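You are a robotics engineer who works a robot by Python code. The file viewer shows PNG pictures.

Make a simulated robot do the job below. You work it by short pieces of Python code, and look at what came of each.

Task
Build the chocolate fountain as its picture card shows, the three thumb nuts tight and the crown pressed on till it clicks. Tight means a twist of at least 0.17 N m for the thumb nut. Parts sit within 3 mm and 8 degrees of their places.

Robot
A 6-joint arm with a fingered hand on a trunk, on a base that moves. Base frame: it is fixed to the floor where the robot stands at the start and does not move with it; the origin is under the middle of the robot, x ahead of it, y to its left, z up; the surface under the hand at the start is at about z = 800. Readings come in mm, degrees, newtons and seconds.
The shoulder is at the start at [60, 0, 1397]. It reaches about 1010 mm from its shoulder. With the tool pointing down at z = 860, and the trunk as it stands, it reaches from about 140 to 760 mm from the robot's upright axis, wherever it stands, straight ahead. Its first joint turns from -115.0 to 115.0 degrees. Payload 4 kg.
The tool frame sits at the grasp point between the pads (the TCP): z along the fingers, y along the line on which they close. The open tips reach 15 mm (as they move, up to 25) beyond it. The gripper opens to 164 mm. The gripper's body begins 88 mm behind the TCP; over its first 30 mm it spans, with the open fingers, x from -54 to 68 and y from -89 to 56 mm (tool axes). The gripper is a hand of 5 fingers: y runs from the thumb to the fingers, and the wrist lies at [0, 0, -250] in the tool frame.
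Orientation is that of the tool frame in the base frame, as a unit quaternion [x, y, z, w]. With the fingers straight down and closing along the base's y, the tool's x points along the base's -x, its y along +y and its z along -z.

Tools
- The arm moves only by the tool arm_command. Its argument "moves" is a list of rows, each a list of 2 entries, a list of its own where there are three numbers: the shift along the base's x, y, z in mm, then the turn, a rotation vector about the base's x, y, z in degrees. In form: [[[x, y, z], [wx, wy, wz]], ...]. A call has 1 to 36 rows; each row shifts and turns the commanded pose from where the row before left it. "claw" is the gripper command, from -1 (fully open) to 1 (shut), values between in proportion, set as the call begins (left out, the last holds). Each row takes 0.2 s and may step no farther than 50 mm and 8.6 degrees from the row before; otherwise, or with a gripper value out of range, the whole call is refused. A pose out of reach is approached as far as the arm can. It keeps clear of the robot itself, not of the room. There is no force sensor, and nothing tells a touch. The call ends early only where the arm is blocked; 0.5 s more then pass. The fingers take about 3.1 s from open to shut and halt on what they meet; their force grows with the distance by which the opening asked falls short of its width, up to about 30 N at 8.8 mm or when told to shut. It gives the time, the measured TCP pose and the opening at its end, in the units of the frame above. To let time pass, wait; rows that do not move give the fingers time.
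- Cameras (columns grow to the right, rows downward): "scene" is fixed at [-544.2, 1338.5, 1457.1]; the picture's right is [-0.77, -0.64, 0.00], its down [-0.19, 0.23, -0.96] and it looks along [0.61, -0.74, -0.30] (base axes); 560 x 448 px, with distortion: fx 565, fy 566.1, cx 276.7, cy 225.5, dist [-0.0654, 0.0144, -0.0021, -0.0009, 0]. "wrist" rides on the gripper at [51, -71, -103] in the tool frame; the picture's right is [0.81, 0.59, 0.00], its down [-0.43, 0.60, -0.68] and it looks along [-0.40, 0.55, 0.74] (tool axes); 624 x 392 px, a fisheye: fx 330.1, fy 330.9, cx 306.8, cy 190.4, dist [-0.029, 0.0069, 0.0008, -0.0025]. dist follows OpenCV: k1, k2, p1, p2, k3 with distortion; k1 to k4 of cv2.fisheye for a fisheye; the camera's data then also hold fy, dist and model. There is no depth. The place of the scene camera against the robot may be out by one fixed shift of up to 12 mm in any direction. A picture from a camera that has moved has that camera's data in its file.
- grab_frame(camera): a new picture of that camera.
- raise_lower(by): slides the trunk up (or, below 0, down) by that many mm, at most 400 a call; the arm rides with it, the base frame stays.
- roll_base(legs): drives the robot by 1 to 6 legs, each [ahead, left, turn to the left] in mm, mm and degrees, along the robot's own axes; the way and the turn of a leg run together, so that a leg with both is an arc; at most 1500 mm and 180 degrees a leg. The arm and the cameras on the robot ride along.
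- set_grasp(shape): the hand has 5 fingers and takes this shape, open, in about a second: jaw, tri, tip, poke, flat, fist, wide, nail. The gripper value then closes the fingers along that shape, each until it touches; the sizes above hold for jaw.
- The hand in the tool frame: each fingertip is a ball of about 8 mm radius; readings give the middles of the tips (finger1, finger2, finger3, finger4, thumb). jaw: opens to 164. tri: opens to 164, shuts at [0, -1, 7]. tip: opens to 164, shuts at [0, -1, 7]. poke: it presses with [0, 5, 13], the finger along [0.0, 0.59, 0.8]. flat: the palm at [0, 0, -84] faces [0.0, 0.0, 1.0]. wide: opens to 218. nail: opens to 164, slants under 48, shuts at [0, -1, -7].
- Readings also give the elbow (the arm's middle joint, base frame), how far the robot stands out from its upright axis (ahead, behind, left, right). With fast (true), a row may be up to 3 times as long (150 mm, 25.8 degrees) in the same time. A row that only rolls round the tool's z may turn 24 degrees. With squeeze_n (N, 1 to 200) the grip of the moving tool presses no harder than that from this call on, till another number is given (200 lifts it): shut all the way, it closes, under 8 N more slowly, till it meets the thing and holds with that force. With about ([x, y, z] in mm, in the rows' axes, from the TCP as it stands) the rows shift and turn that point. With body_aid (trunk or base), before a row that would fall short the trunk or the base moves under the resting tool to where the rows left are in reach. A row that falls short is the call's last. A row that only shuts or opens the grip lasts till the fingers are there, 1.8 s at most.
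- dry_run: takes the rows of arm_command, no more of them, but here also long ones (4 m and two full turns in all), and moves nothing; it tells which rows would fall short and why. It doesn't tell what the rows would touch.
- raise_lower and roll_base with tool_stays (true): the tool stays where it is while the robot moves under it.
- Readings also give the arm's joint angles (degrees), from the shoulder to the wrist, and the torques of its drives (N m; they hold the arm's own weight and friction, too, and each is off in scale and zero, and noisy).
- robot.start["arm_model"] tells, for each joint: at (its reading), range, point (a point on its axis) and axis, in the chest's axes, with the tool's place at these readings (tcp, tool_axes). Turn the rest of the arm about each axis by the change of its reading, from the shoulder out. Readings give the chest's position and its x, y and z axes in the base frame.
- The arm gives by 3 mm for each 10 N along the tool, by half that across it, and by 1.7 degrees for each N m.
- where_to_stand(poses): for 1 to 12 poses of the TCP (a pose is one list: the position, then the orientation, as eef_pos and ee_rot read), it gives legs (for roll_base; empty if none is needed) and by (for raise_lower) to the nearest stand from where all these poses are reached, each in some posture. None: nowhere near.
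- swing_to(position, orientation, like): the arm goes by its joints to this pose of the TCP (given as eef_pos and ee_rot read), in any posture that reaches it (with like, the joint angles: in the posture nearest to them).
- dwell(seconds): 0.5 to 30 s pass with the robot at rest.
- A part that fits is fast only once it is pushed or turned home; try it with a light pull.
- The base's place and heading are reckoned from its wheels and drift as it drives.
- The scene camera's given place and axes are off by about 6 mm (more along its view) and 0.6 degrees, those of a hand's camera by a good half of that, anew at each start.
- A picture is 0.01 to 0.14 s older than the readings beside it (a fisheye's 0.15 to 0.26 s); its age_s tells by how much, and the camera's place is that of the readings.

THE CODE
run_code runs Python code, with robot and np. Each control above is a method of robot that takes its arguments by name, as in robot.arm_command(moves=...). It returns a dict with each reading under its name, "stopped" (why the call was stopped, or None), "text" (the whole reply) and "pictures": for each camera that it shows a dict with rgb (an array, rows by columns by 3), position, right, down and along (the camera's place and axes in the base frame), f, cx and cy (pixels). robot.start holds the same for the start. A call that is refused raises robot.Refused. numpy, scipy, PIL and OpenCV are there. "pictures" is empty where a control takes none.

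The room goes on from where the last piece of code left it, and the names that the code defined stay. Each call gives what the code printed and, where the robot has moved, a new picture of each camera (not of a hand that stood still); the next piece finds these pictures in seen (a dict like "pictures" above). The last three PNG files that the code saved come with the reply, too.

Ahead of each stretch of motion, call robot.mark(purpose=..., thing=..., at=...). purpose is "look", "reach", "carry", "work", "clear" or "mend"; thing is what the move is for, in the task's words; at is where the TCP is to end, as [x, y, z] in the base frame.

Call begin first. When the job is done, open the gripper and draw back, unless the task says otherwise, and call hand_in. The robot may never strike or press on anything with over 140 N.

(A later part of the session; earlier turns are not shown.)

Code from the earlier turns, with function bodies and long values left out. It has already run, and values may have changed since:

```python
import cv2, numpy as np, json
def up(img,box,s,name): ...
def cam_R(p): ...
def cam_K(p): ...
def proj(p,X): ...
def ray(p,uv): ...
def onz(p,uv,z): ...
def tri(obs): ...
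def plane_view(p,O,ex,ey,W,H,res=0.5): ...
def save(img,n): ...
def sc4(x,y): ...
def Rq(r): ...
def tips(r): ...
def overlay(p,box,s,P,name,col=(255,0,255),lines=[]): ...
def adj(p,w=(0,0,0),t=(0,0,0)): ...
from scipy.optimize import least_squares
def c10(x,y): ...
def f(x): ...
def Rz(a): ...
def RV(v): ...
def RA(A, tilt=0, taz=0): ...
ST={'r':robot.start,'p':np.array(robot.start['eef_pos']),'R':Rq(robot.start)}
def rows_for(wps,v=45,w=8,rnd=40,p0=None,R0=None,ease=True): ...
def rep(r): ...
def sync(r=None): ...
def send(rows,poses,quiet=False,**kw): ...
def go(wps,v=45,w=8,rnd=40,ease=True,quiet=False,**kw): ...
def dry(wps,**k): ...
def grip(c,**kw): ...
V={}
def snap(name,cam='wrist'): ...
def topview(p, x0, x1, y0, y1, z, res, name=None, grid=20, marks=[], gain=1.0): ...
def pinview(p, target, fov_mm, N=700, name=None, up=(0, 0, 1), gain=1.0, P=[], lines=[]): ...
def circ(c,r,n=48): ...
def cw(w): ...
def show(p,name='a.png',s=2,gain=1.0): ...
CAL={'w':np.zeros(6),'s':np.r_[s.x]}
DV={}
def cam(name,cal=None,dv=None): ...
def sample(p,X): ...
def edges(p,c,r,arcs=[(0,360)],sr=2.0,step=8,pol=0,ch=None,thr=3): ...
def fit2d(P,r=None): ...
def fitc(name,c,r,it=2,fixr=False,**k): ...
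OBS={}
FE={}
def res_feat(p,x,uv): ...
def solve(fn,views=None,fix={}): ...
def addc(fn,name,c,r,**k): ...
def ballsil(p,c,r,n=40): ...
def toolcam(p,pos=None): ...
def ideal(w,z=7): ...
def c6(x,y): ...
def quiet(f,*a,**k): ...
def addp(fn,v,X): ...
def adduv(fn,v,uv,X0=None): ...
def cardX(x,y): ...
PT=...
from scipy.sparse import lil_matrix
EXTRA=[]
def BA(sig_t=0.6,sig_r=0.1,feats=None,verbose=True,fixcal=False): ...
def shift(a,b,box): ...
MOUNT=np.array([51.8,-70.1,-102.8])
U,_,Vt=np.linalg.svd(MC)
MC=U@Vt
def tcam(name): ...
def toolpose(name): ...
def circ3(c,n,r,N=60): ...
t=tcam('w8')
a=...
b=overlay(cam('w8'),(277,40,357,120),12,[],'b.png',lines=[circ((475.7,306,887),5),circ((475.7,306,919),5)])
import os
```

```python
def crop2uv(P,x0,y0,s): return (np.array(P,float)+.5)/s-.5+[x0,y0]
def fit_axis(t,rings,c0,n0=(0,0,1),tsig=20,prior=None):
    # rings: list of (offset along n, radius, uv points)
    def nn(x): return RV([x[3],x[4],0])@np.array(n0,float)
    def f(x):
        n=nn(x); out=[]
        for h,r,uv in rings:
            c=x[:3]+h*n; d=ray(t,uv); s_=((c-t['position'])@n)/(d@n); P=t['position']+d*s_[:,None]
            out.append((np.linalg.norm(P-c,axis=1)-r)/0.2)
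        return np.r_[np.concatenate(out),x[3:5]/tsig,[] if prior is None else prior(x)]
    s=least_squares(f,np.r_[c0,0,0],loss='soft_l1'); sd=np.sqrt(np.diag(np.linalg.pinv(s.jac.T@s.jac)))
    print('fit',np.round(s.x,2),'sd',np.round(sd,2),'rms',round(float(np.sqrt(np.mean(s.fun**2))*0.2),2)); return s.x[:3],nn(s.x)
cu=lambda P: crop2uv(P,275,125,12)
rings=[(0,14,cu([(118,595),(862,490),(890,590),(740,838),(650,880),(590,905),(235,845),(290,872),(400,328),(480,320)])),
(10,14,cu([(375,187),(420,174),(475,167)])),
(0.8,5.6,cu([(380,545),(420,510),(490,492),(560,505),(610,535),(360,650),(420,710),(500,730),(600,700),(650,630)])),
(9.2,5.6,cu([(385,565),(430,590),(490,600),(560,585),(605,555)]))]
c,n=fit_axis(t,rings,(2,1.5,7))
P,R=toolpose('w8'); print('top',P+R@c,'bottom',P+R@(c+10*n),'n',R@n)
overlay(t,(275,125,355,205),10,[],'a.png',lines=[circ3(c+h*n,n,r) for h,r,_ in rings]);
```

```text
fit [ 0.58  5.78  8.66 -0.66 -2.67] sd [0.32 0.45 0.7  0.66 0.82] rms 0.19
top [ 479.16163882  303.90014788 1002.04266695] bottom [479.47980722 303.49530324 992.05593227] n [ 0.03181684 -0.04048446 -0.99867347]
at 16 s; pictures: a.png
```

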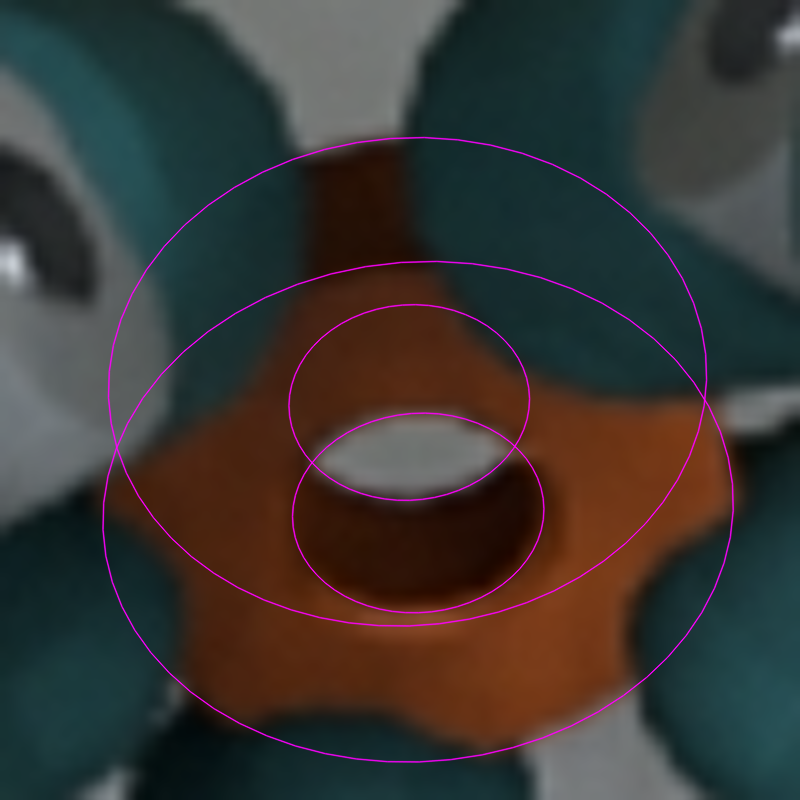

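```python
robot.mark(purpose='carry',thing='seal',at=[471,303,945])
r=go([((471.2,303.4,946),None)],v=22); print(r['fingertips'])
p=snap('w9'); snap('s9','scene')
addc('floor','w9',FE['floor'][:3],FE['floor'][3],arcs=[(85,275)],sr=3,step=4)
addc('rim','w9',FE['rim'][:3],FE['rim'][3],arcs=[(75,130),(225,280)],sr=3,step=3,pol=-1)
solve('floor'); solve('rim')
overlay(cam('w9'),(265,85,365,205),9,[],'a.png',lines=[circ((475.7,306,887),5),circ((475.7,306,919),5)])
up(V['s9']['rgb'],(205,215,265,275),12,'b.png')
```

```text
t 17.7 pos [468.9, 302.8, 944.3] err [-2.3 -0.6 -1.7] [-0.2 -0.1 -0.3] grip 22.5 stop None
  J [-36.5, 57.3, 0.0, 100.5, -0.2, 22.3, 11.0] T [0.16, -23.14, -0.28, -4.99, -0.01, -0.02, 0.05]
[[19.2, -6.1, 5.4], [11.6, 17.1, 5.5], [-12.1, 14.0, 6.1], [-15.4, -4.6, 5.8], [-0.3, -17.3, 6.3]]
w9 c [473.3  302.88 886.32] r 94.19 n 15 / 16 mad 0.11
w9 c [209.1  236.33 909.19] r 315.55 n 1 / 1 mad 0.05
floor [475.32 305.29 886.94  94.13] {'w7': 0.52, 'w8': 1.89, 'w9': 7.52}
rim [476.14 307.12 909.25 122.59] {'w7': 0.28, 'w8': 0.82, 's0': 0.2, 'w9': 234.34}
at 18 s; pictures: scene, wrist, a.png, b.png
```

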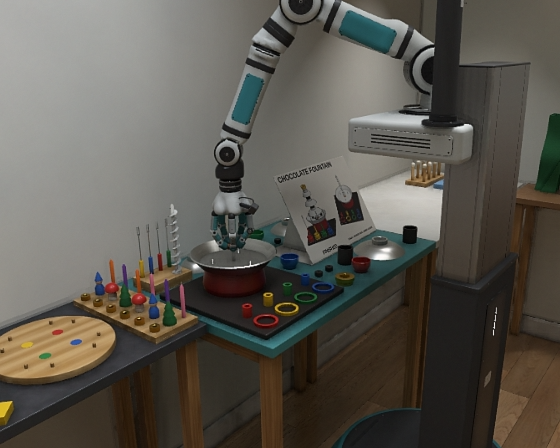

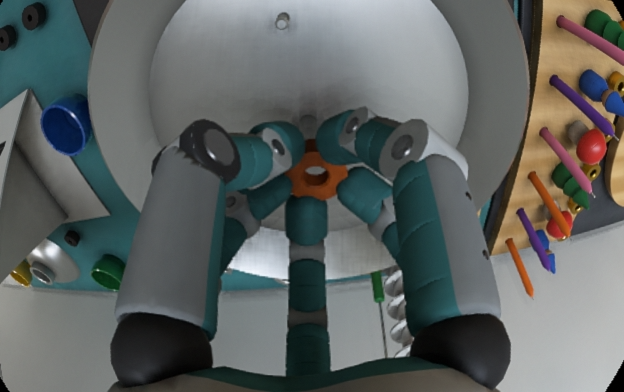

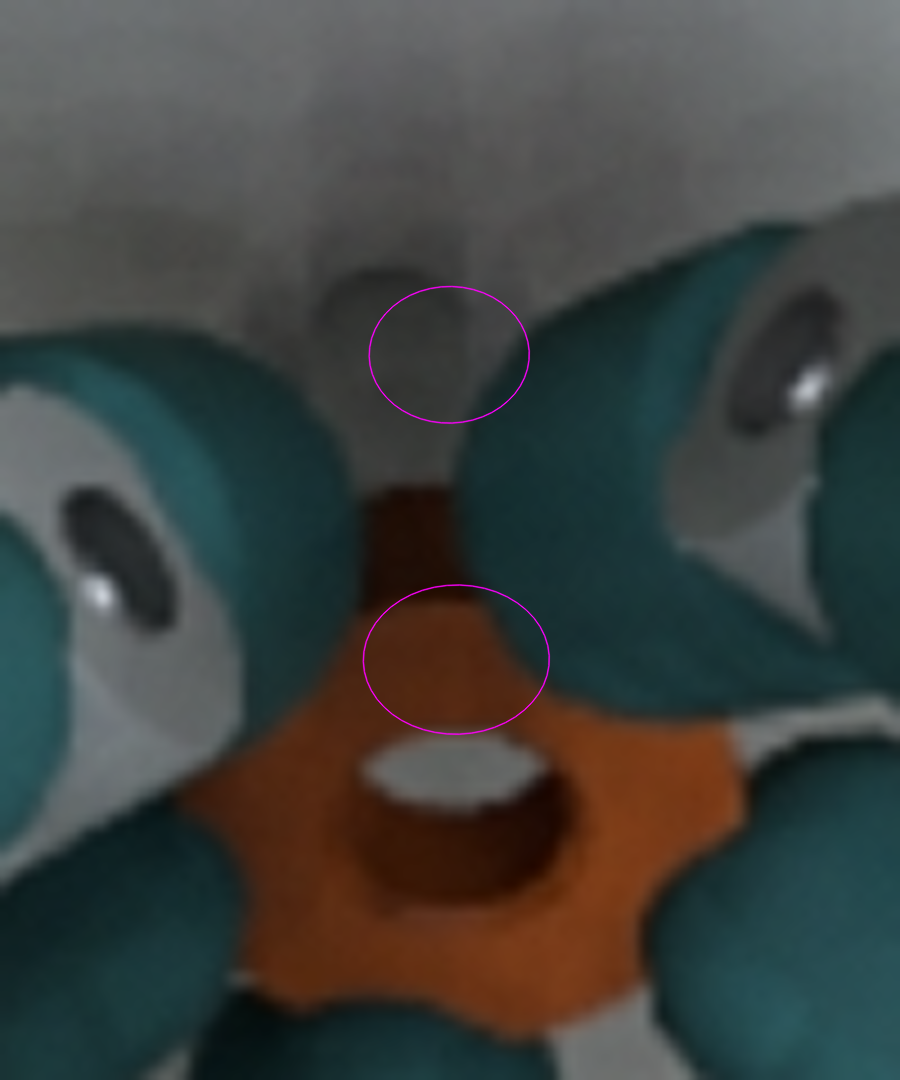

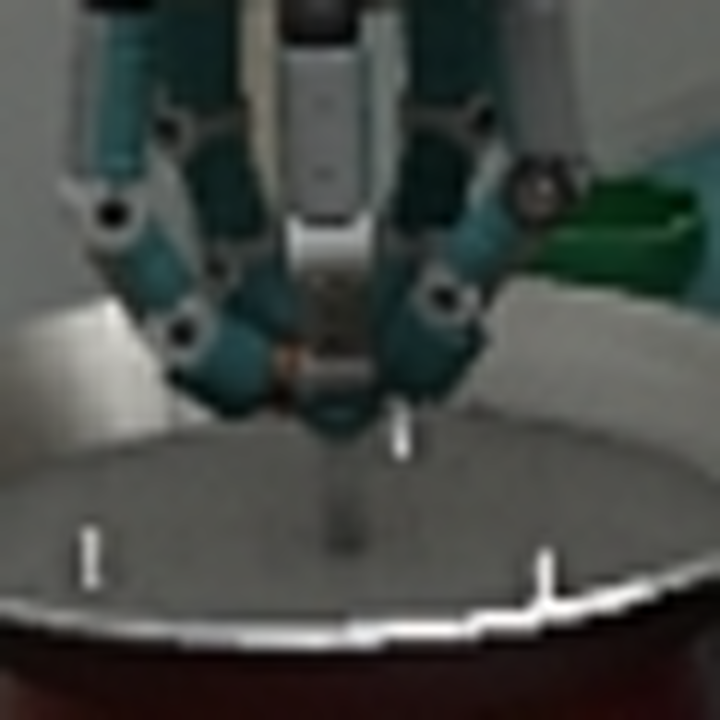

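```python
OBS['rim'].pop('w9'); OBS['floor'].pop('w9'); quiet(solve,'floor'); quiet(solve,'rim')
def drawfe(v,name,s=2,extra=[],box=(0,0,624,392)):
    p=cam(v); fs=[f for f in FE if not f.startswith('seal') and not f.startswith('c') or f in('cupB','crown')]
    return overlay(p,box,s,[FE[f] for f in fs if len(FE[f])==3],name,lines=[circ(FE[f][:3],FE[f][3],120) for f in fs if len(FE[f])==4]+extra)
drawfe('w9','a.png',2); drawfe('w8','b.png',2)
print(V['w9']['position'],V['w9']['along'],V['w9']['right'],V['w9']['age_s'],[(k,V['w9']['r'][k]) for k in('robot x, y, heading','chest position','chest axes')],[(k,V['w8']['r'][k]) for k in('robot x, y, heading','chest position','chest axes')])
p2=snap('w9b'); print(p2['position'],p2['age_s'],shift('w9','w9b',(260,5,310,40)))
```

```text
[ 383.7  320.1 1046.7] [ 0.6658 -0.1229 -0.736 ] [ 0.1784  0.9839 -0.0028] 0.235 [('robot x, y, heading', [1.4, -1.4, 0.1]), ('chest position', [2.1, 3.7, 1397.1]), ('chest axes', [[1.0, 0.0, -0.0014], [0.0, 1.0, -0.0022], [0.0014, 0.0022, 1.0]])] [('robot x, y, heading', [1.4, -1.4, 0.1]), ('chest position', [2.2, 3.8, 1397.1]), ('chest axes', [[1.0, 0.0, -0.0015], [0.0, 1.0, -0.0023], [0.0015, 0.0023, 1.0]])]
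[ 383.7  320.1 1046.7] 0.235 [0.03 0.   1.  ]
at 18 s; pictures: a.png, b.png
```

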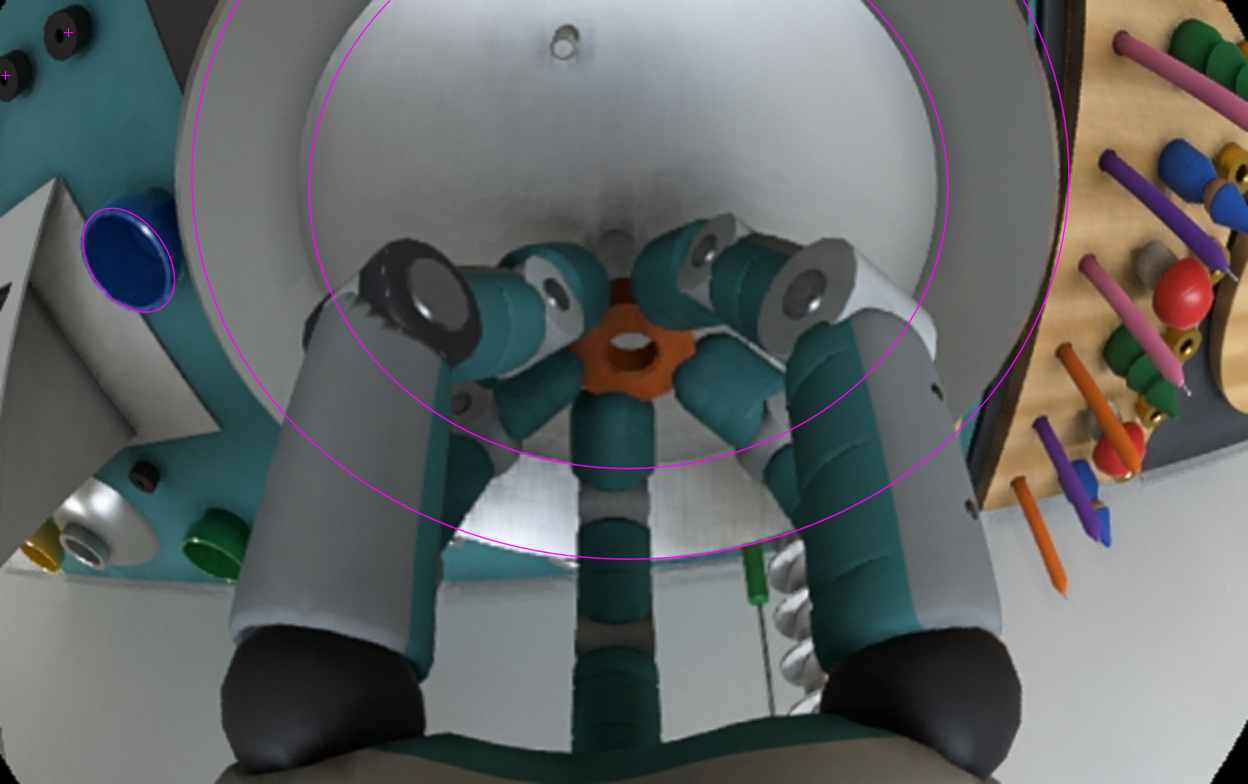

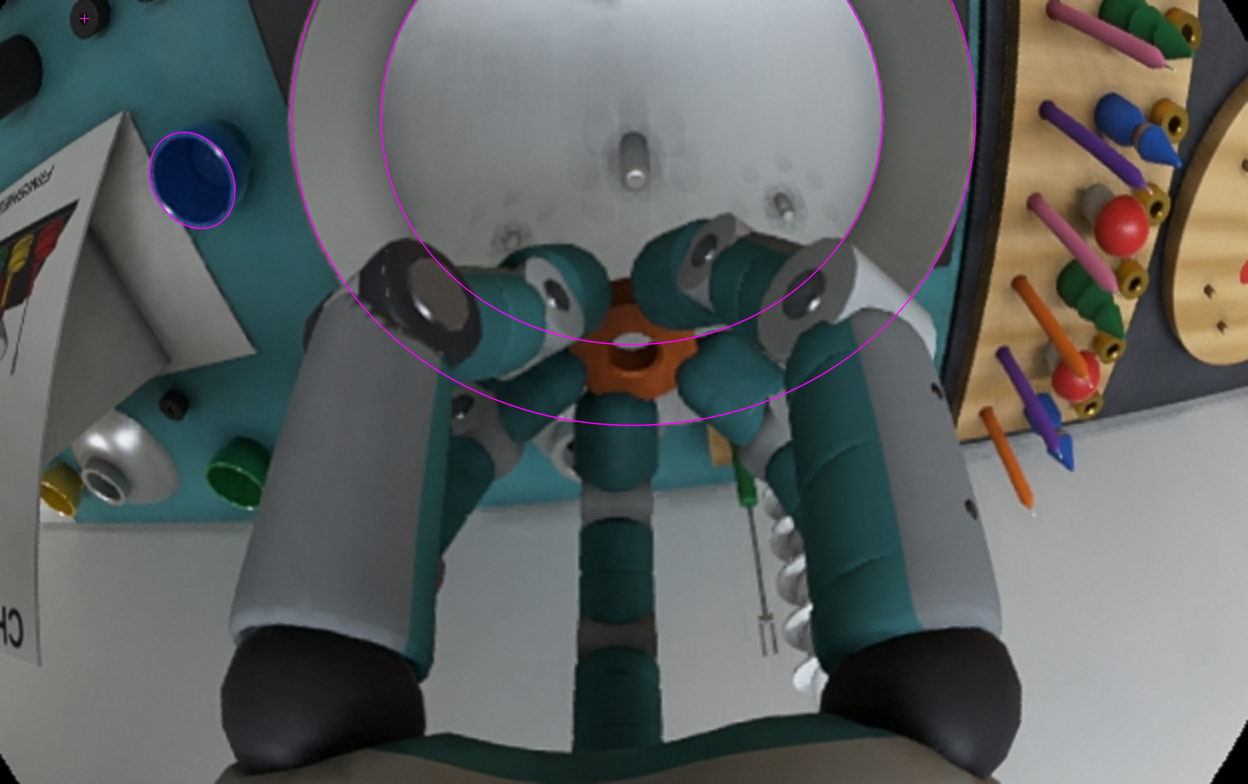

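```python
DV['w9']=np.array([0,0,0,1.5,3.5,0.])
drawfe('w9','a.png',2)
addc('floor','w9',FE['floor'][:3],FE['floor'][3],arcs=[(72,135),(215,285)],sr=2.5,step=3)
addc('rim','w9',FE['rim'][:3],FE['rim'][3],arcs=[(55,120),(228,295),(-35,-18),(-3,8)],sr=2.5,step=3,pol=0)
addc('cupB','w9',FE['cupB'][:3],FE['cupB'][3],arcs=[(-60,30),(190,260)],sr=3,step=4,ch=(0,1,-1),pol=1)
def h2(x,y): return ((x+.5)/2-.5,(y+.5)/2-.5)
_,bk9=pinview(cam('w9'),(416,306,895),30,300); 
ims=[]
for v,X,fov in [('w9',(416,306,895),40),('w7',(416,306,895),40),('w8',(506,357,895),40),('w8',(506,254,895),40)]:
    ims.append(pinview(cam(v),X,fov,400,gain=1.0,lines=[circ((X[0],X[1],887),3),circ((X[0],X[1],903),3)])[0])
save(np.hstack(ims),'b.png')
```

```text
w9 c [475.56 305.91 886.32] r 94.77 n 35 / 36 mad 0.19
w9 c [476.69 305.95 909.19] r 123.64 n 46 / 50 mad 0.22
w9 c [460.44  72.97 832.3 ] r 29.07 n 41 / 41 mad 0.2
at 18 s; pictures: a.png, b.png
```

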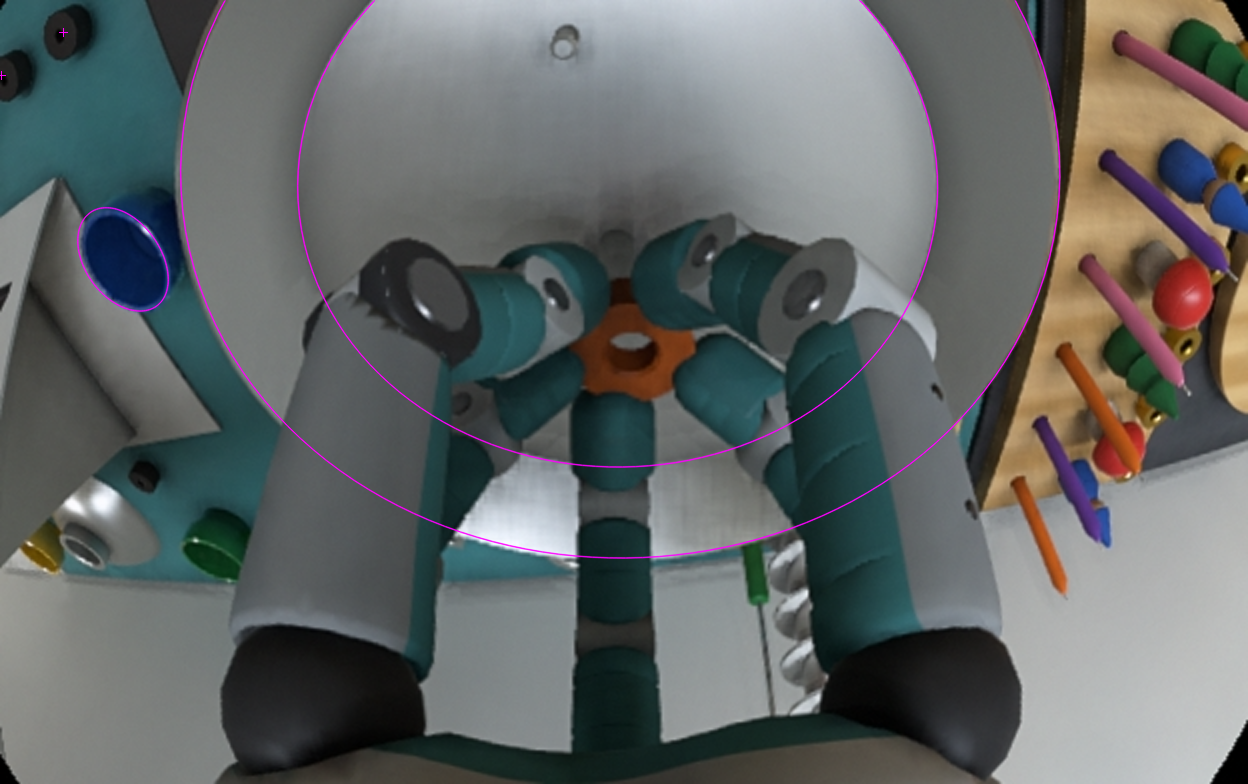

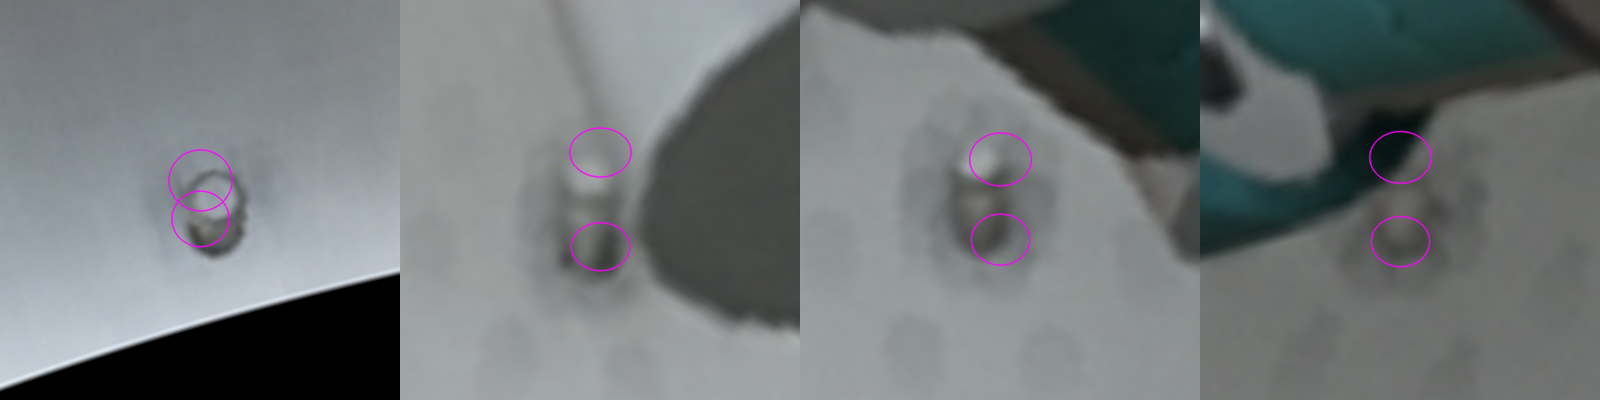

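```python
def pv(fn,v,X,fov,N,xy):
    _,b=pinview(cam(v),X,fov,N); adduv(fn,v,b(*xy),X)
pv('stud1b','w9',(416,306,895),40,400,(215,229)); pv('stud1b','w7',(416,306,895),40,400,(189,250))
FE['stud1b']=np.array([415,305,887.])
for fn,a,b in [('k1',(1057,10),(1122,42)),('k2',(1049,110),(1108,160)),('k3',(1037,203),(1088,264)),('k4',(1020,284),(1066,352)),('k5',(1003,354),(1041,425)),('k6',(987,414),(1018,484)),
   ('k7',(1030,507),(1064,595)),('k8',(253,353),(219,430)),('k9',(106,482),(84,546)),('k10',(1174,163),(1231,276))]:
    adduv(fn,'w8',h2(*a)); adduv(fn,'w9',h2(*b)); FE[fn]=tri([(cam('w8'),h2(*a)),(cam('w9'),h2(*b))])[0]
adduv('nut1','w9',h2(61,36)); adduv('nut2','w9',h2(4,79))
BA(sig_t=1.2,sig_r=0.08)
for v in('w8','w9'):
    P,R=toolpose(v); print(v,P,'bottom',P+R@(c+10*n),V[v]['r']['eef_pos'])
overlay(cam('w9'),(265,85,365,205),9,[],'a.png',lines=[circ(FE['floor'][:3],5),circ(FE['floor'][:3]+[0,0,32],5)]);
```

```text
cost 105.5 w [ 0.34 -0.15 -0.05 -0.04 -1.8  -1.8 ] sd [0.11 0.12 0.12 1.49 2.54 2.66] s [ 0.85  0.07 -0.32  0.32 14.73 -0.94]
  w0 [ 0.02  0.02  0.02 -0.12 -1.04  0.88]
  w1 [-0.03 -0.   -0.03  0.12  0.59 -1.6 ]
  w2 [-0.01 -0.01  0.02  0.13 -0.06  0.36]
  w3 [ 0.   -0.    0.    0.45  0.21 -0.41]
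  w7 [ 0.   -0.02 -0.05  0.33  0.24  0.1 ]
  w8 [ 0.15  0.04  0.44 -2.55 -4.65  0.18]
  w9 [-0.07  0.02 -0.07  0.22  1.37  0.03]
  seal_o [ 365.4 -333.9  808.3   14. ] [2.3 1.6 4. ]
  seal_i [ 365.3 -334.   807.4    5.6] [2.3 1.6 4.1]
  rim [472.7 304.9 912.1 120.5] [1.9 1.8 3.5]
  floor [473.  304.4 888.4  93.5] [1.9 1.8 3.6]
  cupB [458.8  71.5 831.9  29.2] [1.9 1.8 3.8]
  ringR [255.2 424.5 823.1  30.3] [2.  2.1 3.5]
  ringY [256.1 342.1 823.3  30.4] [1.9 1.9 3.5]
  ringG [257.2 260.8 823.5  30.3] [1.8 1.8 3.5]
  ringB [258.5 179.4 823.2  30.4] [1.8 1.7 3.5]
  crown [256.8  71.8 819.8  28.1] [1.8 1.5 3.4]
  sockG [317.4 261.5 843.1] [2.1 2.4 3.7]
  sockB [318.2 179.4 843.2] [2.  2.2 3.7]
  sockY [316.3 343.1 842.4] [1.9 2.1 3.7]
  sockR [316.  425.  842.7] [2.  2.4 3.7]
  nut1 [345.1  78.  812.3] [1.9 1.7 3.5]
  nut2 [343.3  24.7 812.4] [1.9 2.8 4. ]
  cF [ 413.9 -105.4  817.9] [1.9 1.6 3.6]
  cA [ 413.8 -357.   819.5] [3.4 1.8 4.9]
  cG [442.8 -94.6 868. ] [1.9 1.5 3.5]
  cM [ 433.6 -154.   852.2] [2.1 1.7 3.6]
  cS [ 468.6 -101.   912.5] [1.9 1.5 3.5]
  cR [444.2 -20.2 870.2] [1.9 1.9 3.8]
  stud1b [412.3 303.9 889.9] [1.8 1.8 3.7]
  k1 [443.8 543.3 793.4] [2.9 7.4 9.1]
  k2 [503.  539.3 799.1] [4.  6.6 8.1]
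  k3 [563.7 540.1 799.9] [5.3 6.4 7.9]
  k4 [617.5 534.6 807.9] [7.1 6.8 8.2]
  k5 [673.7 532.6 810.6] [8.1 6.3 7.7]
  k6 [734.5 534.8 809. ] [9.8 6.5 7.9]
  k7 [724.6 528.5 902.7] [8.2 5.6 5.2]
  k8 [602.2  18.8 795.9] [5.8 7.3 7.6]
  k9 [ 684.7 -213.   832. ] [ 9.3 15.7  8.1]
  k10 [471.7 484.1 935.2] [ 5.9 10.5  7.9]
 bad [('pv', 3.0), (('k10', 'w8'), 25.6), (('k10', 'w9'), 1.5)]
w8 [ 472.79822148  297.34926438 1010.43937627] bottom [478.02225583 300.08837444 991.78918399] [475.4, 299.0, 1009.4]
w9 [469.47060433 304.70391052 943.939619  ] bottom [474.71811447 307.28577971 925.27359319] [468.9, 302.8, 944.3]
at 18 s; pictures: a.png
```

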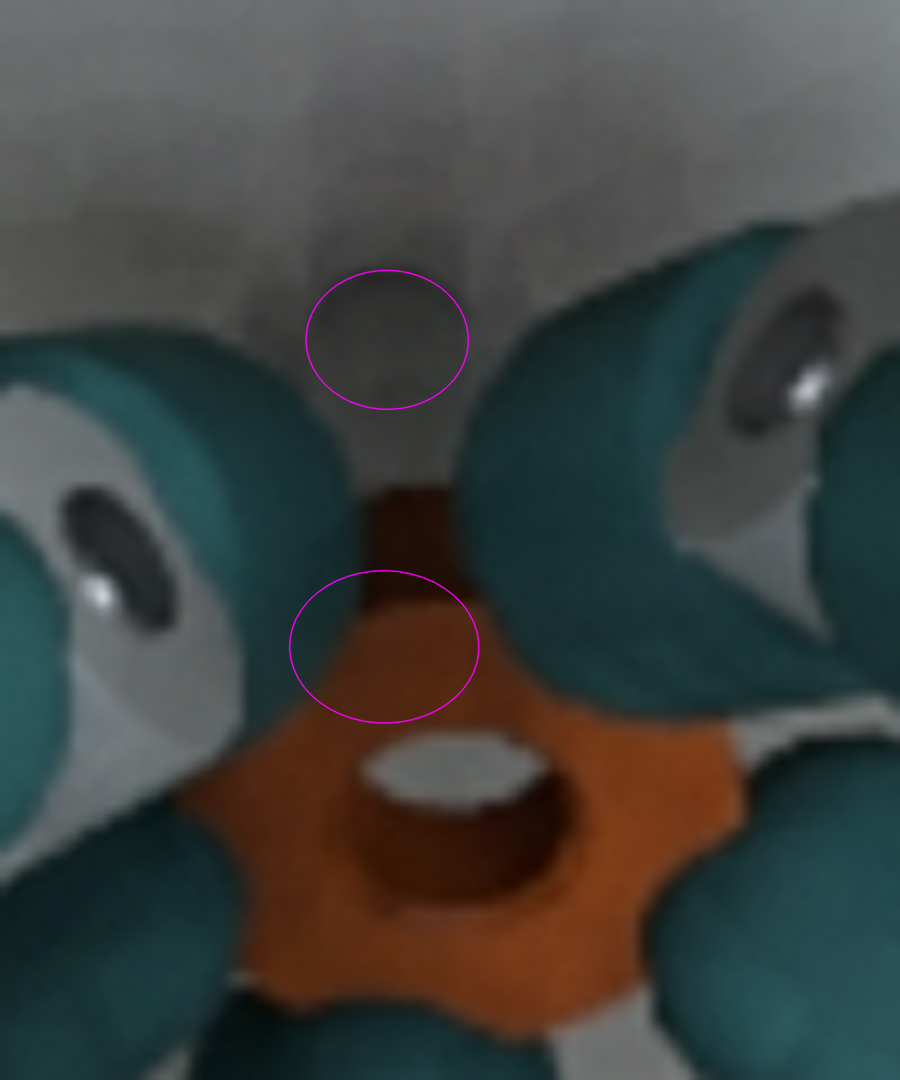

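```python
import time,inspect
_snap=snap
def snap(name,cam='wrist',wait=0.6):
    if cam=='wrist' and wait: time.sleep(wait)
    return _snap(name,cam)
OBS.pop('k10'); FE.pop('k10')
LOOSE={'w8':6,'w7':2.5,'w1':2.5,'w2':2,'w3':1.5}
def BA(sig_t=0.6,sig_r=0.06,feats=None,verbose=True,fixcal=False,show=None):
    fs=[f for f in (feats or OBS) if len(OBS[f])>1]; vs=sorted({v for f in fs for v in OBS[f] if V[v]['model']=='fisheye'})
    x0=np.concatenate([CAL['w'],CAL['s']]+[DV.get(v,np.zeros(6)) for v in vs]+[FE[f] for f in fs])
    iv={v:12+6*i for i,v in enumerate(vs)}; k=12+6*len(vs); jf={}
    for f in fs: jf[f]=k; k+=len(FE[f])
    c0=np.r_[CAL['w'],CAL['s']]
    def blocks(x):
        cal={'w':x[:6],'s':x[6:12]}; cs={v:cam(v,cal,x[iv[v]:iv[v]+6]) for v in vs}; sc_=cam('s0',cal)
        B=[((x[:12]-c0)*1000 if fixcal else np.r_[x[:3]/0.35,x[3:6]/2.5,x[6:9]/0.6,x[9:12]/9],list(range(12)),'prior')]
        for v in vs: B.append((np.r_[x[iv[v]:iv[v]+3]/sig_r,x[iv[v]+3:iv[v]+6]/sig_t]/LOOSE.get(v,1),list(range(iv[v],iv[v]+6)),'pv'+v))
        for f in fs:
            idx=list(range(jf[f],jf[f]+len(FE[f])))
            for v,u in OBS[f].items():
                if v in cs: B.append((res_feat(cs[v],x[idx],u),idx+list(range(6))+list(range(iv[v],iv[v]+6)),(f,v)))
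                else: B.append((res_feat(sc_,x[idx],u),idx+list(range(6,12)),(f,v)))
        for e in EXTRA: B.append((e(cal),list(range(12)),'extra'))
        return B
    B=blocks(x0); n=sum(len(b[0]) for b in B); Sp=lil_matrix((n,len(x0)),dtype=int); i=0
    for b in B:
        for j in b[1]: Sp[i:i+len(b[0]),j]=1
        i+=len(b[0])
    from scipy.optimize._numdiff import approx_derivative,group_columns
    fun=lambda x: np.concatenate([b[0] for b in blocks(x)]); Sp=Sp.tocsr(); g=group_columns(Sp)
    jac=lambda x: approx_derivative(fun,x,method='2-point',abs_step=1e-4,sparsity=(Sp,g)).toarray()
    s=least_squares(fun,x0,jac=jac,loss='soft_l1',max_nfev=20); x=s.x
    CAL['w'],CAL['s']=x[:6].copy(),x[6:12].copy(); sd=np.sqrt(np.diag(np.linalg.pinv(s.jac.T@s.jac)))
    for v in vs: DV[v]=x[iv[v]:iv[v]+6].copy()
    for f in fs: FE[f]=x[jf[f]:jf[f]+len(FE[f])].copy()
    print('cost',round(s.cost,1),'w',np.round(x[:6],2),'sd',np.round(sd[:6],2),'s',np.round(x[6:12],2))
    if verbose:
        print(' ',{v:np.round(DV[v][3:],1).tolist() for v in vs})
        for f in fs:
            if (show is None and not(f[0]=='k' or f in PT)) or (show and f in show): print(' ',f,np.round(FE[f],1))
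    print(' bad',[(b[2],round(float(np.sqrt(np.mean(b[0]**2))),1)) for b in blocks(x) if np.sqrt(np.mean(b[0]**2))>1.8])
BA(show=['floor','rim','stud1b','seal_o'])
P,R=toolpose('w9'); b=P+R@(c+10*n); print(P,b, FE['floor'][:3]-b)
robot.mark(purpose='carry',thing='seal',at=[470,300,938])
r=go([((470.3,300.4,944.5),None)],v=10)
p=snap('w10')
overlay(cam('w10'),(265,85,365,205),9,[],'a.png',lines=[circ(FE['floor'][:3],5),circ(FE['floor'][:3]+[0,0,32],5)]);
```

```text
cost 55.2 w [ 0.32 -0.13 -0.04  0.59 -2.18 -2.31] sd [0.11 0.11 0.11 1.31 2.66 2.82] s [ 0.86  0.05 -0.31  0.35 13.24 -1.66]
  {'w0': [-0.0, -0.2, 0.2], 'w1': [0.0, 1.0, -1.8], 'w2': [0.1, -0.1, 0.3], 'w3': [0.4, 0.2, -0.3], 'w7': [0.2, 0.0, -0.2], 'w8': [-3.2, -6.7, 0.2], 'w9': [-0.1, 0.1, 0.1]}
  seal_o [ 364.7 -333.3  808.6   14. ]
  rim [471.9 304.8 912.3 120.4]
  floor [472.2 304.2 888.7  93.4]
  stud1b [411.4 303.6 890.4]
 bad []
[469.14252574 303.61638447 943.93649754] [474.38386112 306.22779081 925.27284594] [ -2.22679376  -2.00294043 -36.53849868]
t 18.1 pos [469.2, 300.4, 944.1] err [-1.1  0.  -0.4] [-0.1 -0.1 -0.3] grip 22.5 stop None
  J [-36.2, 57.1, 0.0, 101.0, -0.2, 21.8, 10.6] T [-0.05, -23.57, -0.59, -4.39, 0.11, -0.02, 0.03]
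at 18 s; pictures: scene, wrist, a.png
```

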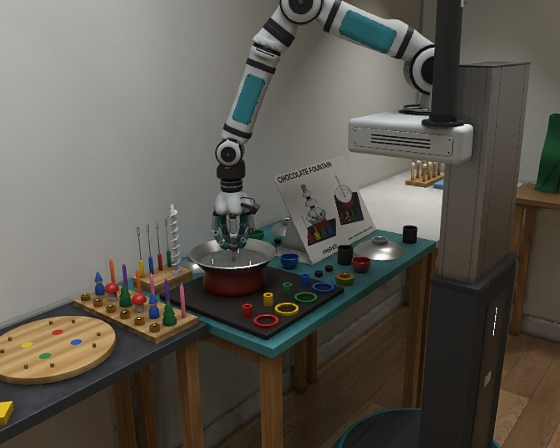

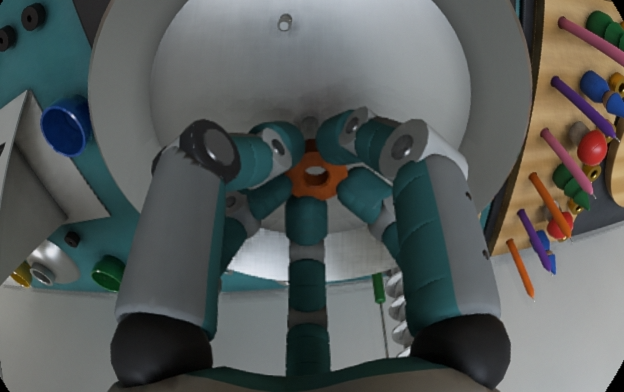

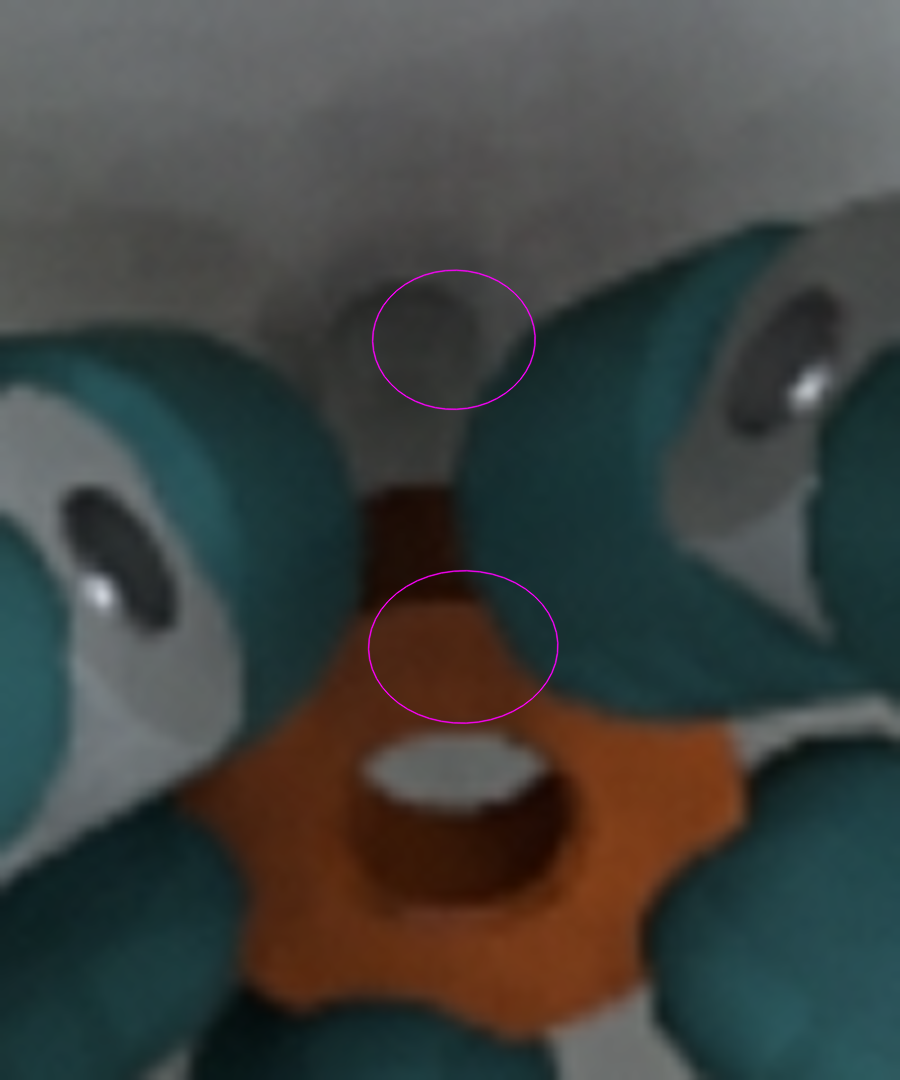

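```python
def localize(v,specs,pts={},sig_t=3,sig_r=0.1,srs=(4,2,1.2),keep=True):
    DV.setdefault(v,np.zeros(6))
    for sr in srs:
        p=cam(v); ob={}
        for fn,k in specs.items():
            k=dict(k); k.setdefault('step',3); uv=edges(p,FE[fn][:3],FE[fn][3],sr=sr,**k)
            if len(uv)>=4: ob[fn]=uv
        for fn,uv in pts.items(): ob[fn]=np.array([uv],float)
        def f(d):
            q=cam(v,None,d); return np.concatenate([res_feat(q,FE[fn],u)*(1 if len(u)==1 else np.sqrt(max(1,len(u)/6))*0.5) for fn,u in ob.items()]+[d[:3]/sig_r,d[3:]/sig_t])
        s=least_squares(f,DV[v],loss='cauchy'); DV[v]=s.x
    q=cam(v); info={}
    for fn,u in ob.items():
        if len(u)>1:
            e=res_feat(q,FE[fn],u)*0.3/np.sqrt(min(1,6/len(u))); ok=np.abs(e)<0.8; info[fn]=(int(ok.sum()),len(u),round(float(np.median(np.abs(e))),2)); u=u[ok]
        else: info[fn]=np.round(res_feat(q,FE[fn],u)*0.6,1).tolist()
        if keep and len(u): OBS[fn][v]=u
    P,R=toolpose(v); print(v,'dv',np.round(DV[v],2),info,'tcp',np.round(P,1),'cmd',np.round(ST['p'],1)); return P,R
BOWL={'floor':dict(arcs=[(72,135),(215,285)]),'rim':dict(arcs=[(55,120),(228,295),(-35,-18),(-3,8)]),'cupB':dict(arcs=[(-60,30),(190,260)],ch=(0,1,-1),pol=1,step=8)}
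for v in('w9','w10'):
    P,R=localize(v,BOWL); b=P+R@(c+10*n); print('seal bottom',np.round(b,1),'to shaft',np.round(FE['floor'][:3]-b,1))
```

```text
w9 dv [ 0.01  0.07  0.02 -0.    0.02  0.1 ] {'floor': (36, 37, 0.24), 'rim': (44, 47, 0.2), 'cupB': (21, 21, 0.09)} tcp [469.2 303.6 943.9] cmd [470.3 300.4 944.5]
seal bottom [474.4 306.2 925.2] to shaft [ -2.2  -2.  -36.5]
w10 dv [ 0.06  0.07  0.05  0.3   2.71 -1.39] {'floor': (37, 38, 0.3), 'rim': (44, 47, 0.19), 'cupB': (21, 21, 0.09)} tcp [468.6 302.5 942.6] cmd [470.3 300.4 944.5]
seal bottom [473.8 305.1 923.9] to shaft [ -1.6  -0.9 -35.2]
at 18 s; pictures: none, as the robot has not moved
```

```python
robot.mark(purpose='carry',thing='seal',at=[470,299,931])
r=go([((469.7,299.2,943),None),((469.7,299.2,931),None)],v=4,rnd=0); print(r['fingertips'])
p=snap('w11')
P,R=localize('w11',BOWL); b=P+R@(c+10*n); print('seal bottom',np.round(b,1),'to shaft',np.round(FE['floor'][:3]-b,1))
overlay(cam('w11'),(265,105,365,215),8,[],'a.png',lines=[circ(FE['floor'][:3],5),circ(FE['floor'][:3]+[0,0,32],5)]);
```

```text
t 19.4 pos [468.8, 298.7, 929.2] err [-0.9 -0.5 -1.8] [-0.2 -0.  -0.4] grip 22.3 stop None
  J [-36.1, 59.0, 0.0, 100.0, -0.1, 20.9, 10.5] T [0.22, -22.55, -0.09, -3.6, -0.3, 0.43, 0.09]
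[[19.0, -7.4, 5.7], [12.5, 16.9, 6.5], [-10.7, 14.1, 6.2], [-15.4, -4.6, 5.8], [-0.3, -17.3, 6.3]]
w11 dv [ 0.1   0.09  0.    0.14 -0.55 -0.27] {'floor': (32, 34, 0.28), 'rim': (45, 47, 0.18), 'cupB': (21, 21, 0.19)} tcp [468.8 299.2 930.8] cmd [469.7 299.2 931. ]
seal bottom [474.  301.9 912.1] to shaft [ -1.9   2.3 -23.4]
at 19 s; pictures: scene, wrist, a.png
```

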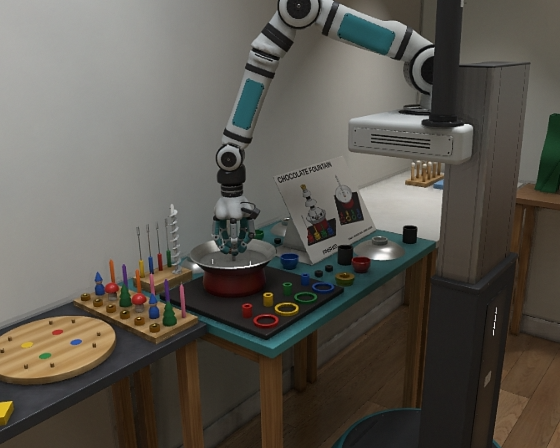

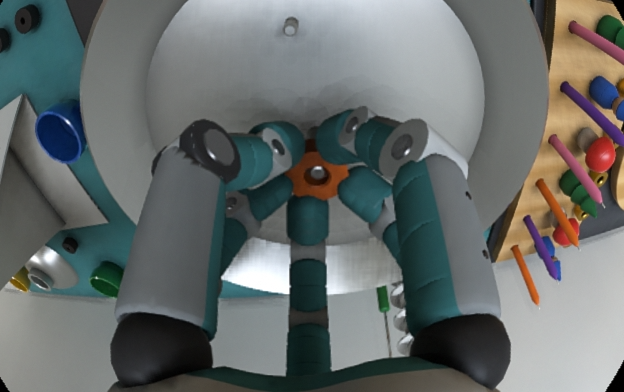

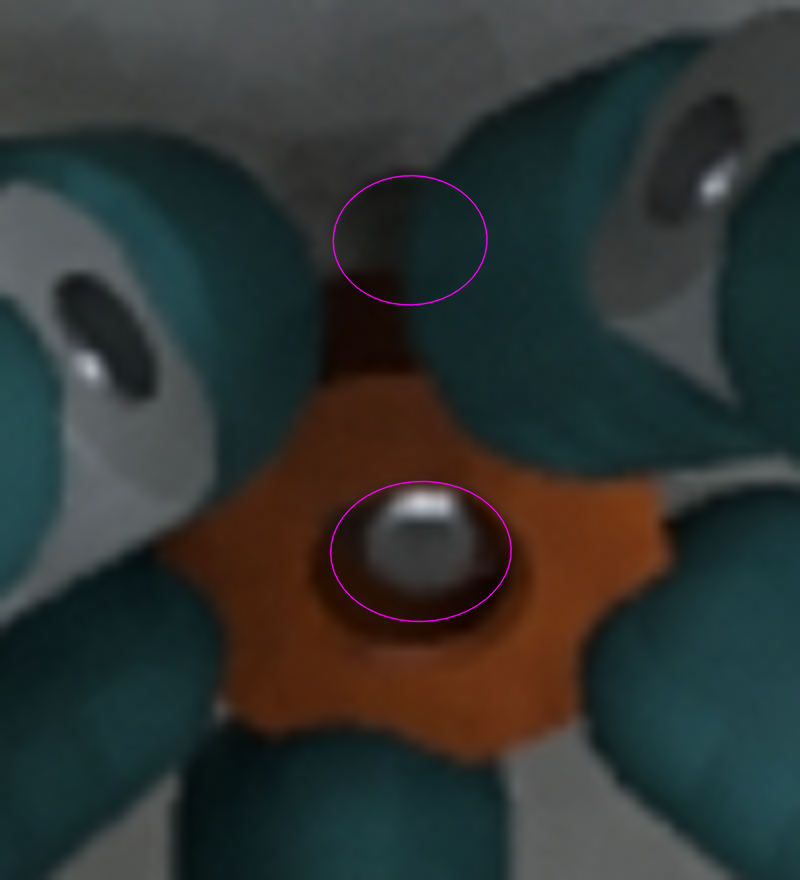

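```python
robot.mark(purpose='carry',thing='seal',at=[470,300,906])
r=go([((469.7,300,906),None)],v=8); print(r['fingertips'])
p=snap('w12')
P,R=localize('w12',BOWL); b=P+R@(c+10*n); print('seal bottom',np.round(b,1),'to shaft',np.round(FE['floor'][:3]-b,1))
C=FE['floor'][:3].copy()
overlay(cam('w12'),(265,115,365,245),7,[],'a.png',lines=[circ(C+[0,0,10],14),circ(C+[0,0,0],14),circ(C+[0,0,32],5)]);
```

```text
t 20.7 pos [468.9, 298.7, 907.0] err [-0.8 -1.3  1. ] [-0.1 -0.1 -0.3] grip 22.3 stop None
  J [-36.1, 62.3, 0.0, 97.9, -0.2, 19.7, 10.5] T [-0.04, -20.87, -0.61, -3.92, -0.01, 0.09, 0.06]
[[19.2, -6.0, 5.9], [12.0, 16.7, 6.3], [-12.1, 13.3, 5.8], [-15.4, -4.6, 5.8], [-0.3, -17.3, 6.3]]
w12 dv [ 0.05  0.5   0.03 -0.12  0.02 -0.38] {'floor': (36, 36, 0.22), 'rim': (39, 45, 0.23), 'cupB': (20, 21, 0.2)} tcp [468.8 299.3 907. ] cmd [469.7 300.  906. ]
seal bottom [473.9 301.9 888.3] to shaft [-1.7  2.3  0.4]
at 21 s; pictures: scene, wrist, a.png
```

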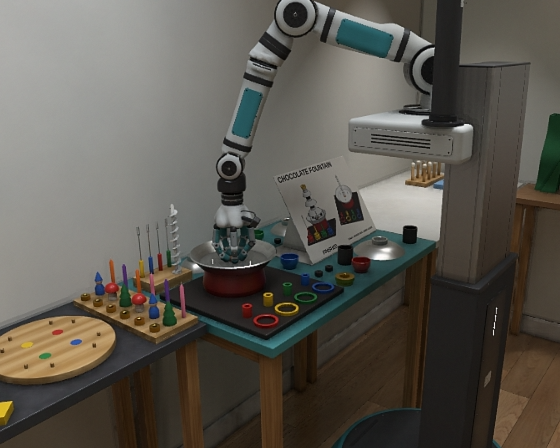

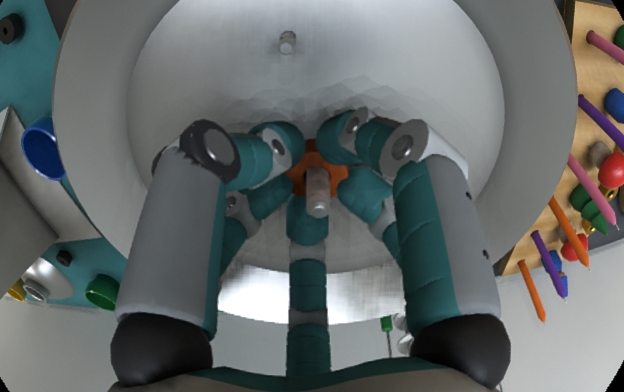

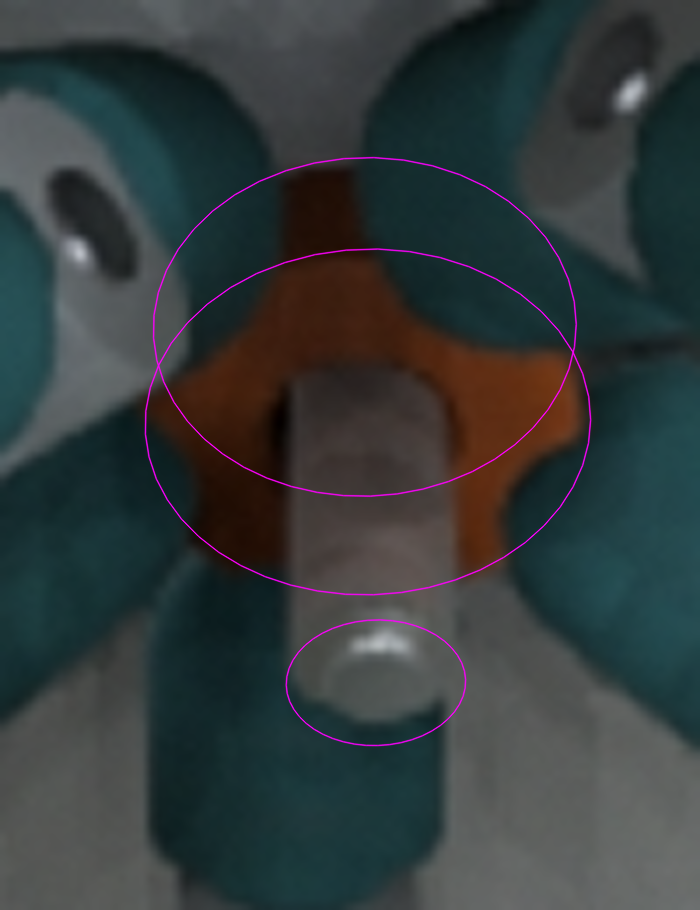

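```python
robot.mark(purpose='work',thing='seal',at=[470,300,904])
r=go([((469.7,300,904),None)],v=8)
robot.mark(purpose='clear',thing='seal',at=[470,300,990])
r=grip(cw(42))
r=go([((470,301,985),None)],v=35)
p=snap('w13')
P,R=localize('w13',{'floor':dict(arcs=[(72,125),(225,285)]),'rim':dict(arcs=[(70,120),(228,285)]),'cupB':BOWL['cupB']})
overlay(cam('w13'),(265,45,365,145),7,[],'a.png',lines=[circ(C+[0,0,10],14),circ(C+[0,0,0],14),circ(C+[0,0,30],3)]);
_,bk=pinview(V['w1'],(560,290,950),450,900)
S=cam('s0'); w1=cam('w1')
print(tri([(S,c6(672,205)),(w1,bk(528,222))]))
print(tri([(S,c6(703,612)),(w1,bk(530,558))]))
```

```text
t 21.1 pos [468.9, 298.7, 906.9] err [-0.8 -1.3  2.9] [-0.1 -0.1 -0.3] grip 22.4 stop None
  J [-36.1, 62.4, 0.0, 97.8, -0.1, 19.7, 10.5] T [-0.25, -18.6, -0.25, -3.56, -0.1, 0.0, -0.02]
t 22.8 pos [469.2, 299.2, 907.2] err [-0.5 -0.8  3.2] [-0.1 -0.1 -0.3] grip 45.3 stop None
  J [-36.1, 62.5, 0.0, 97.6, -0.2, 19.8, 10.5] T [0.03, -17.94, 0.4, -3.64, -0.19, -0.01, 0.11]
  tips [[28.7, -9.5, 5.7], [19.1, 26.2, 6.7], [-17.3, 23.1, 6.5], [-29.2, -8.9, 5.8], [0.3, -30.1, 6.4]]
t 24.3 pos [468.8, 301.1, 986.8] err [-1.2  0.1  1.8] [-0.2 -0.1 -0.3] grip 41.8 stop None
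  J [-36.3, 51.0, 0.0, 103.8, -0.2, 25.1, 10.7] T [-0.2, -22.69, -0.83, -5.06, -0.04, 0.17, -0.02]
w13 dv [ 0.1   0.01 -0.01 -0.44  0.46 -0.81] {'floor': (27, 27, 0.13), 'rim': (20, 28, 0.5), 'cupB': (21, 21, 0.09)} tcp [468.3 302.1 986.6] cmd [470. 301. 985.]
(array([ 651.81632677,  359.115331  , 1031.49398321]), [array([-0.2, -0.5]), array([-0.1, -0.6])])
(array([654.95704349, 355.6729351 , 825.12899257]), [array([-0.4, -0.7]), array([-0.2, -0.9])])
at 24 s; pictures: scene, wrist, a.png
```

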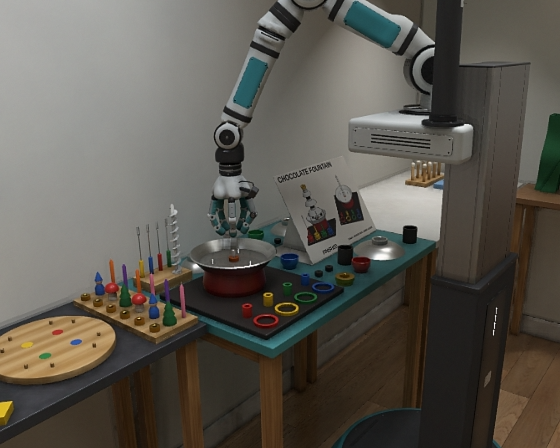

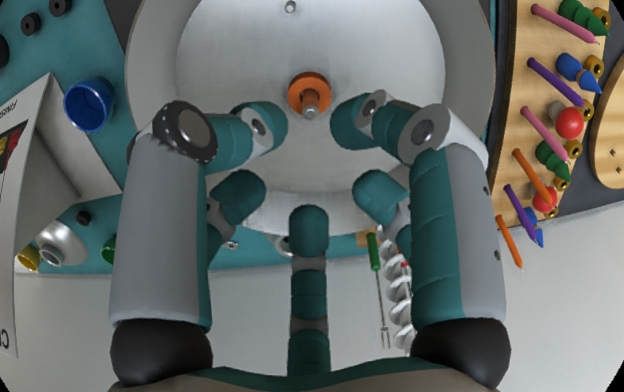

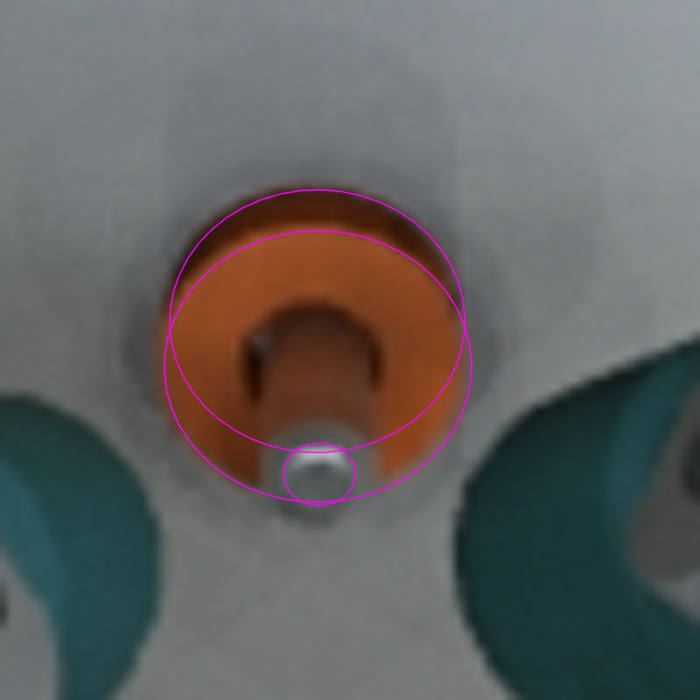

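```python
robot.mark(purpose='reach',thing='auger',at=[560,315,1090])
r=go([((500,305,1060),RA(0)),((560,310,1090),RA(8))],claw=cw(110))
p=snap('w14'); snap('s14','scene'); show(p)
pinview(cam('w14'),(660,365,920),280,900,'b.png');
```

```text
t 25.7 pos [560.3, 307.3, 1092.3] err [ 0.3 -2.7  2.3] [-0.3  0.2 -0.1] grip 109.1 stop None
  J [-31.5, 46.2, 0.0, 91.0, 0.1, 43.0, -12.6] T [0.89, -22.65, -0.65, -7.85, -0.25, 0.02, 0.04]
at 26 s; pictures: scene, wrist, a.png, b.png
```

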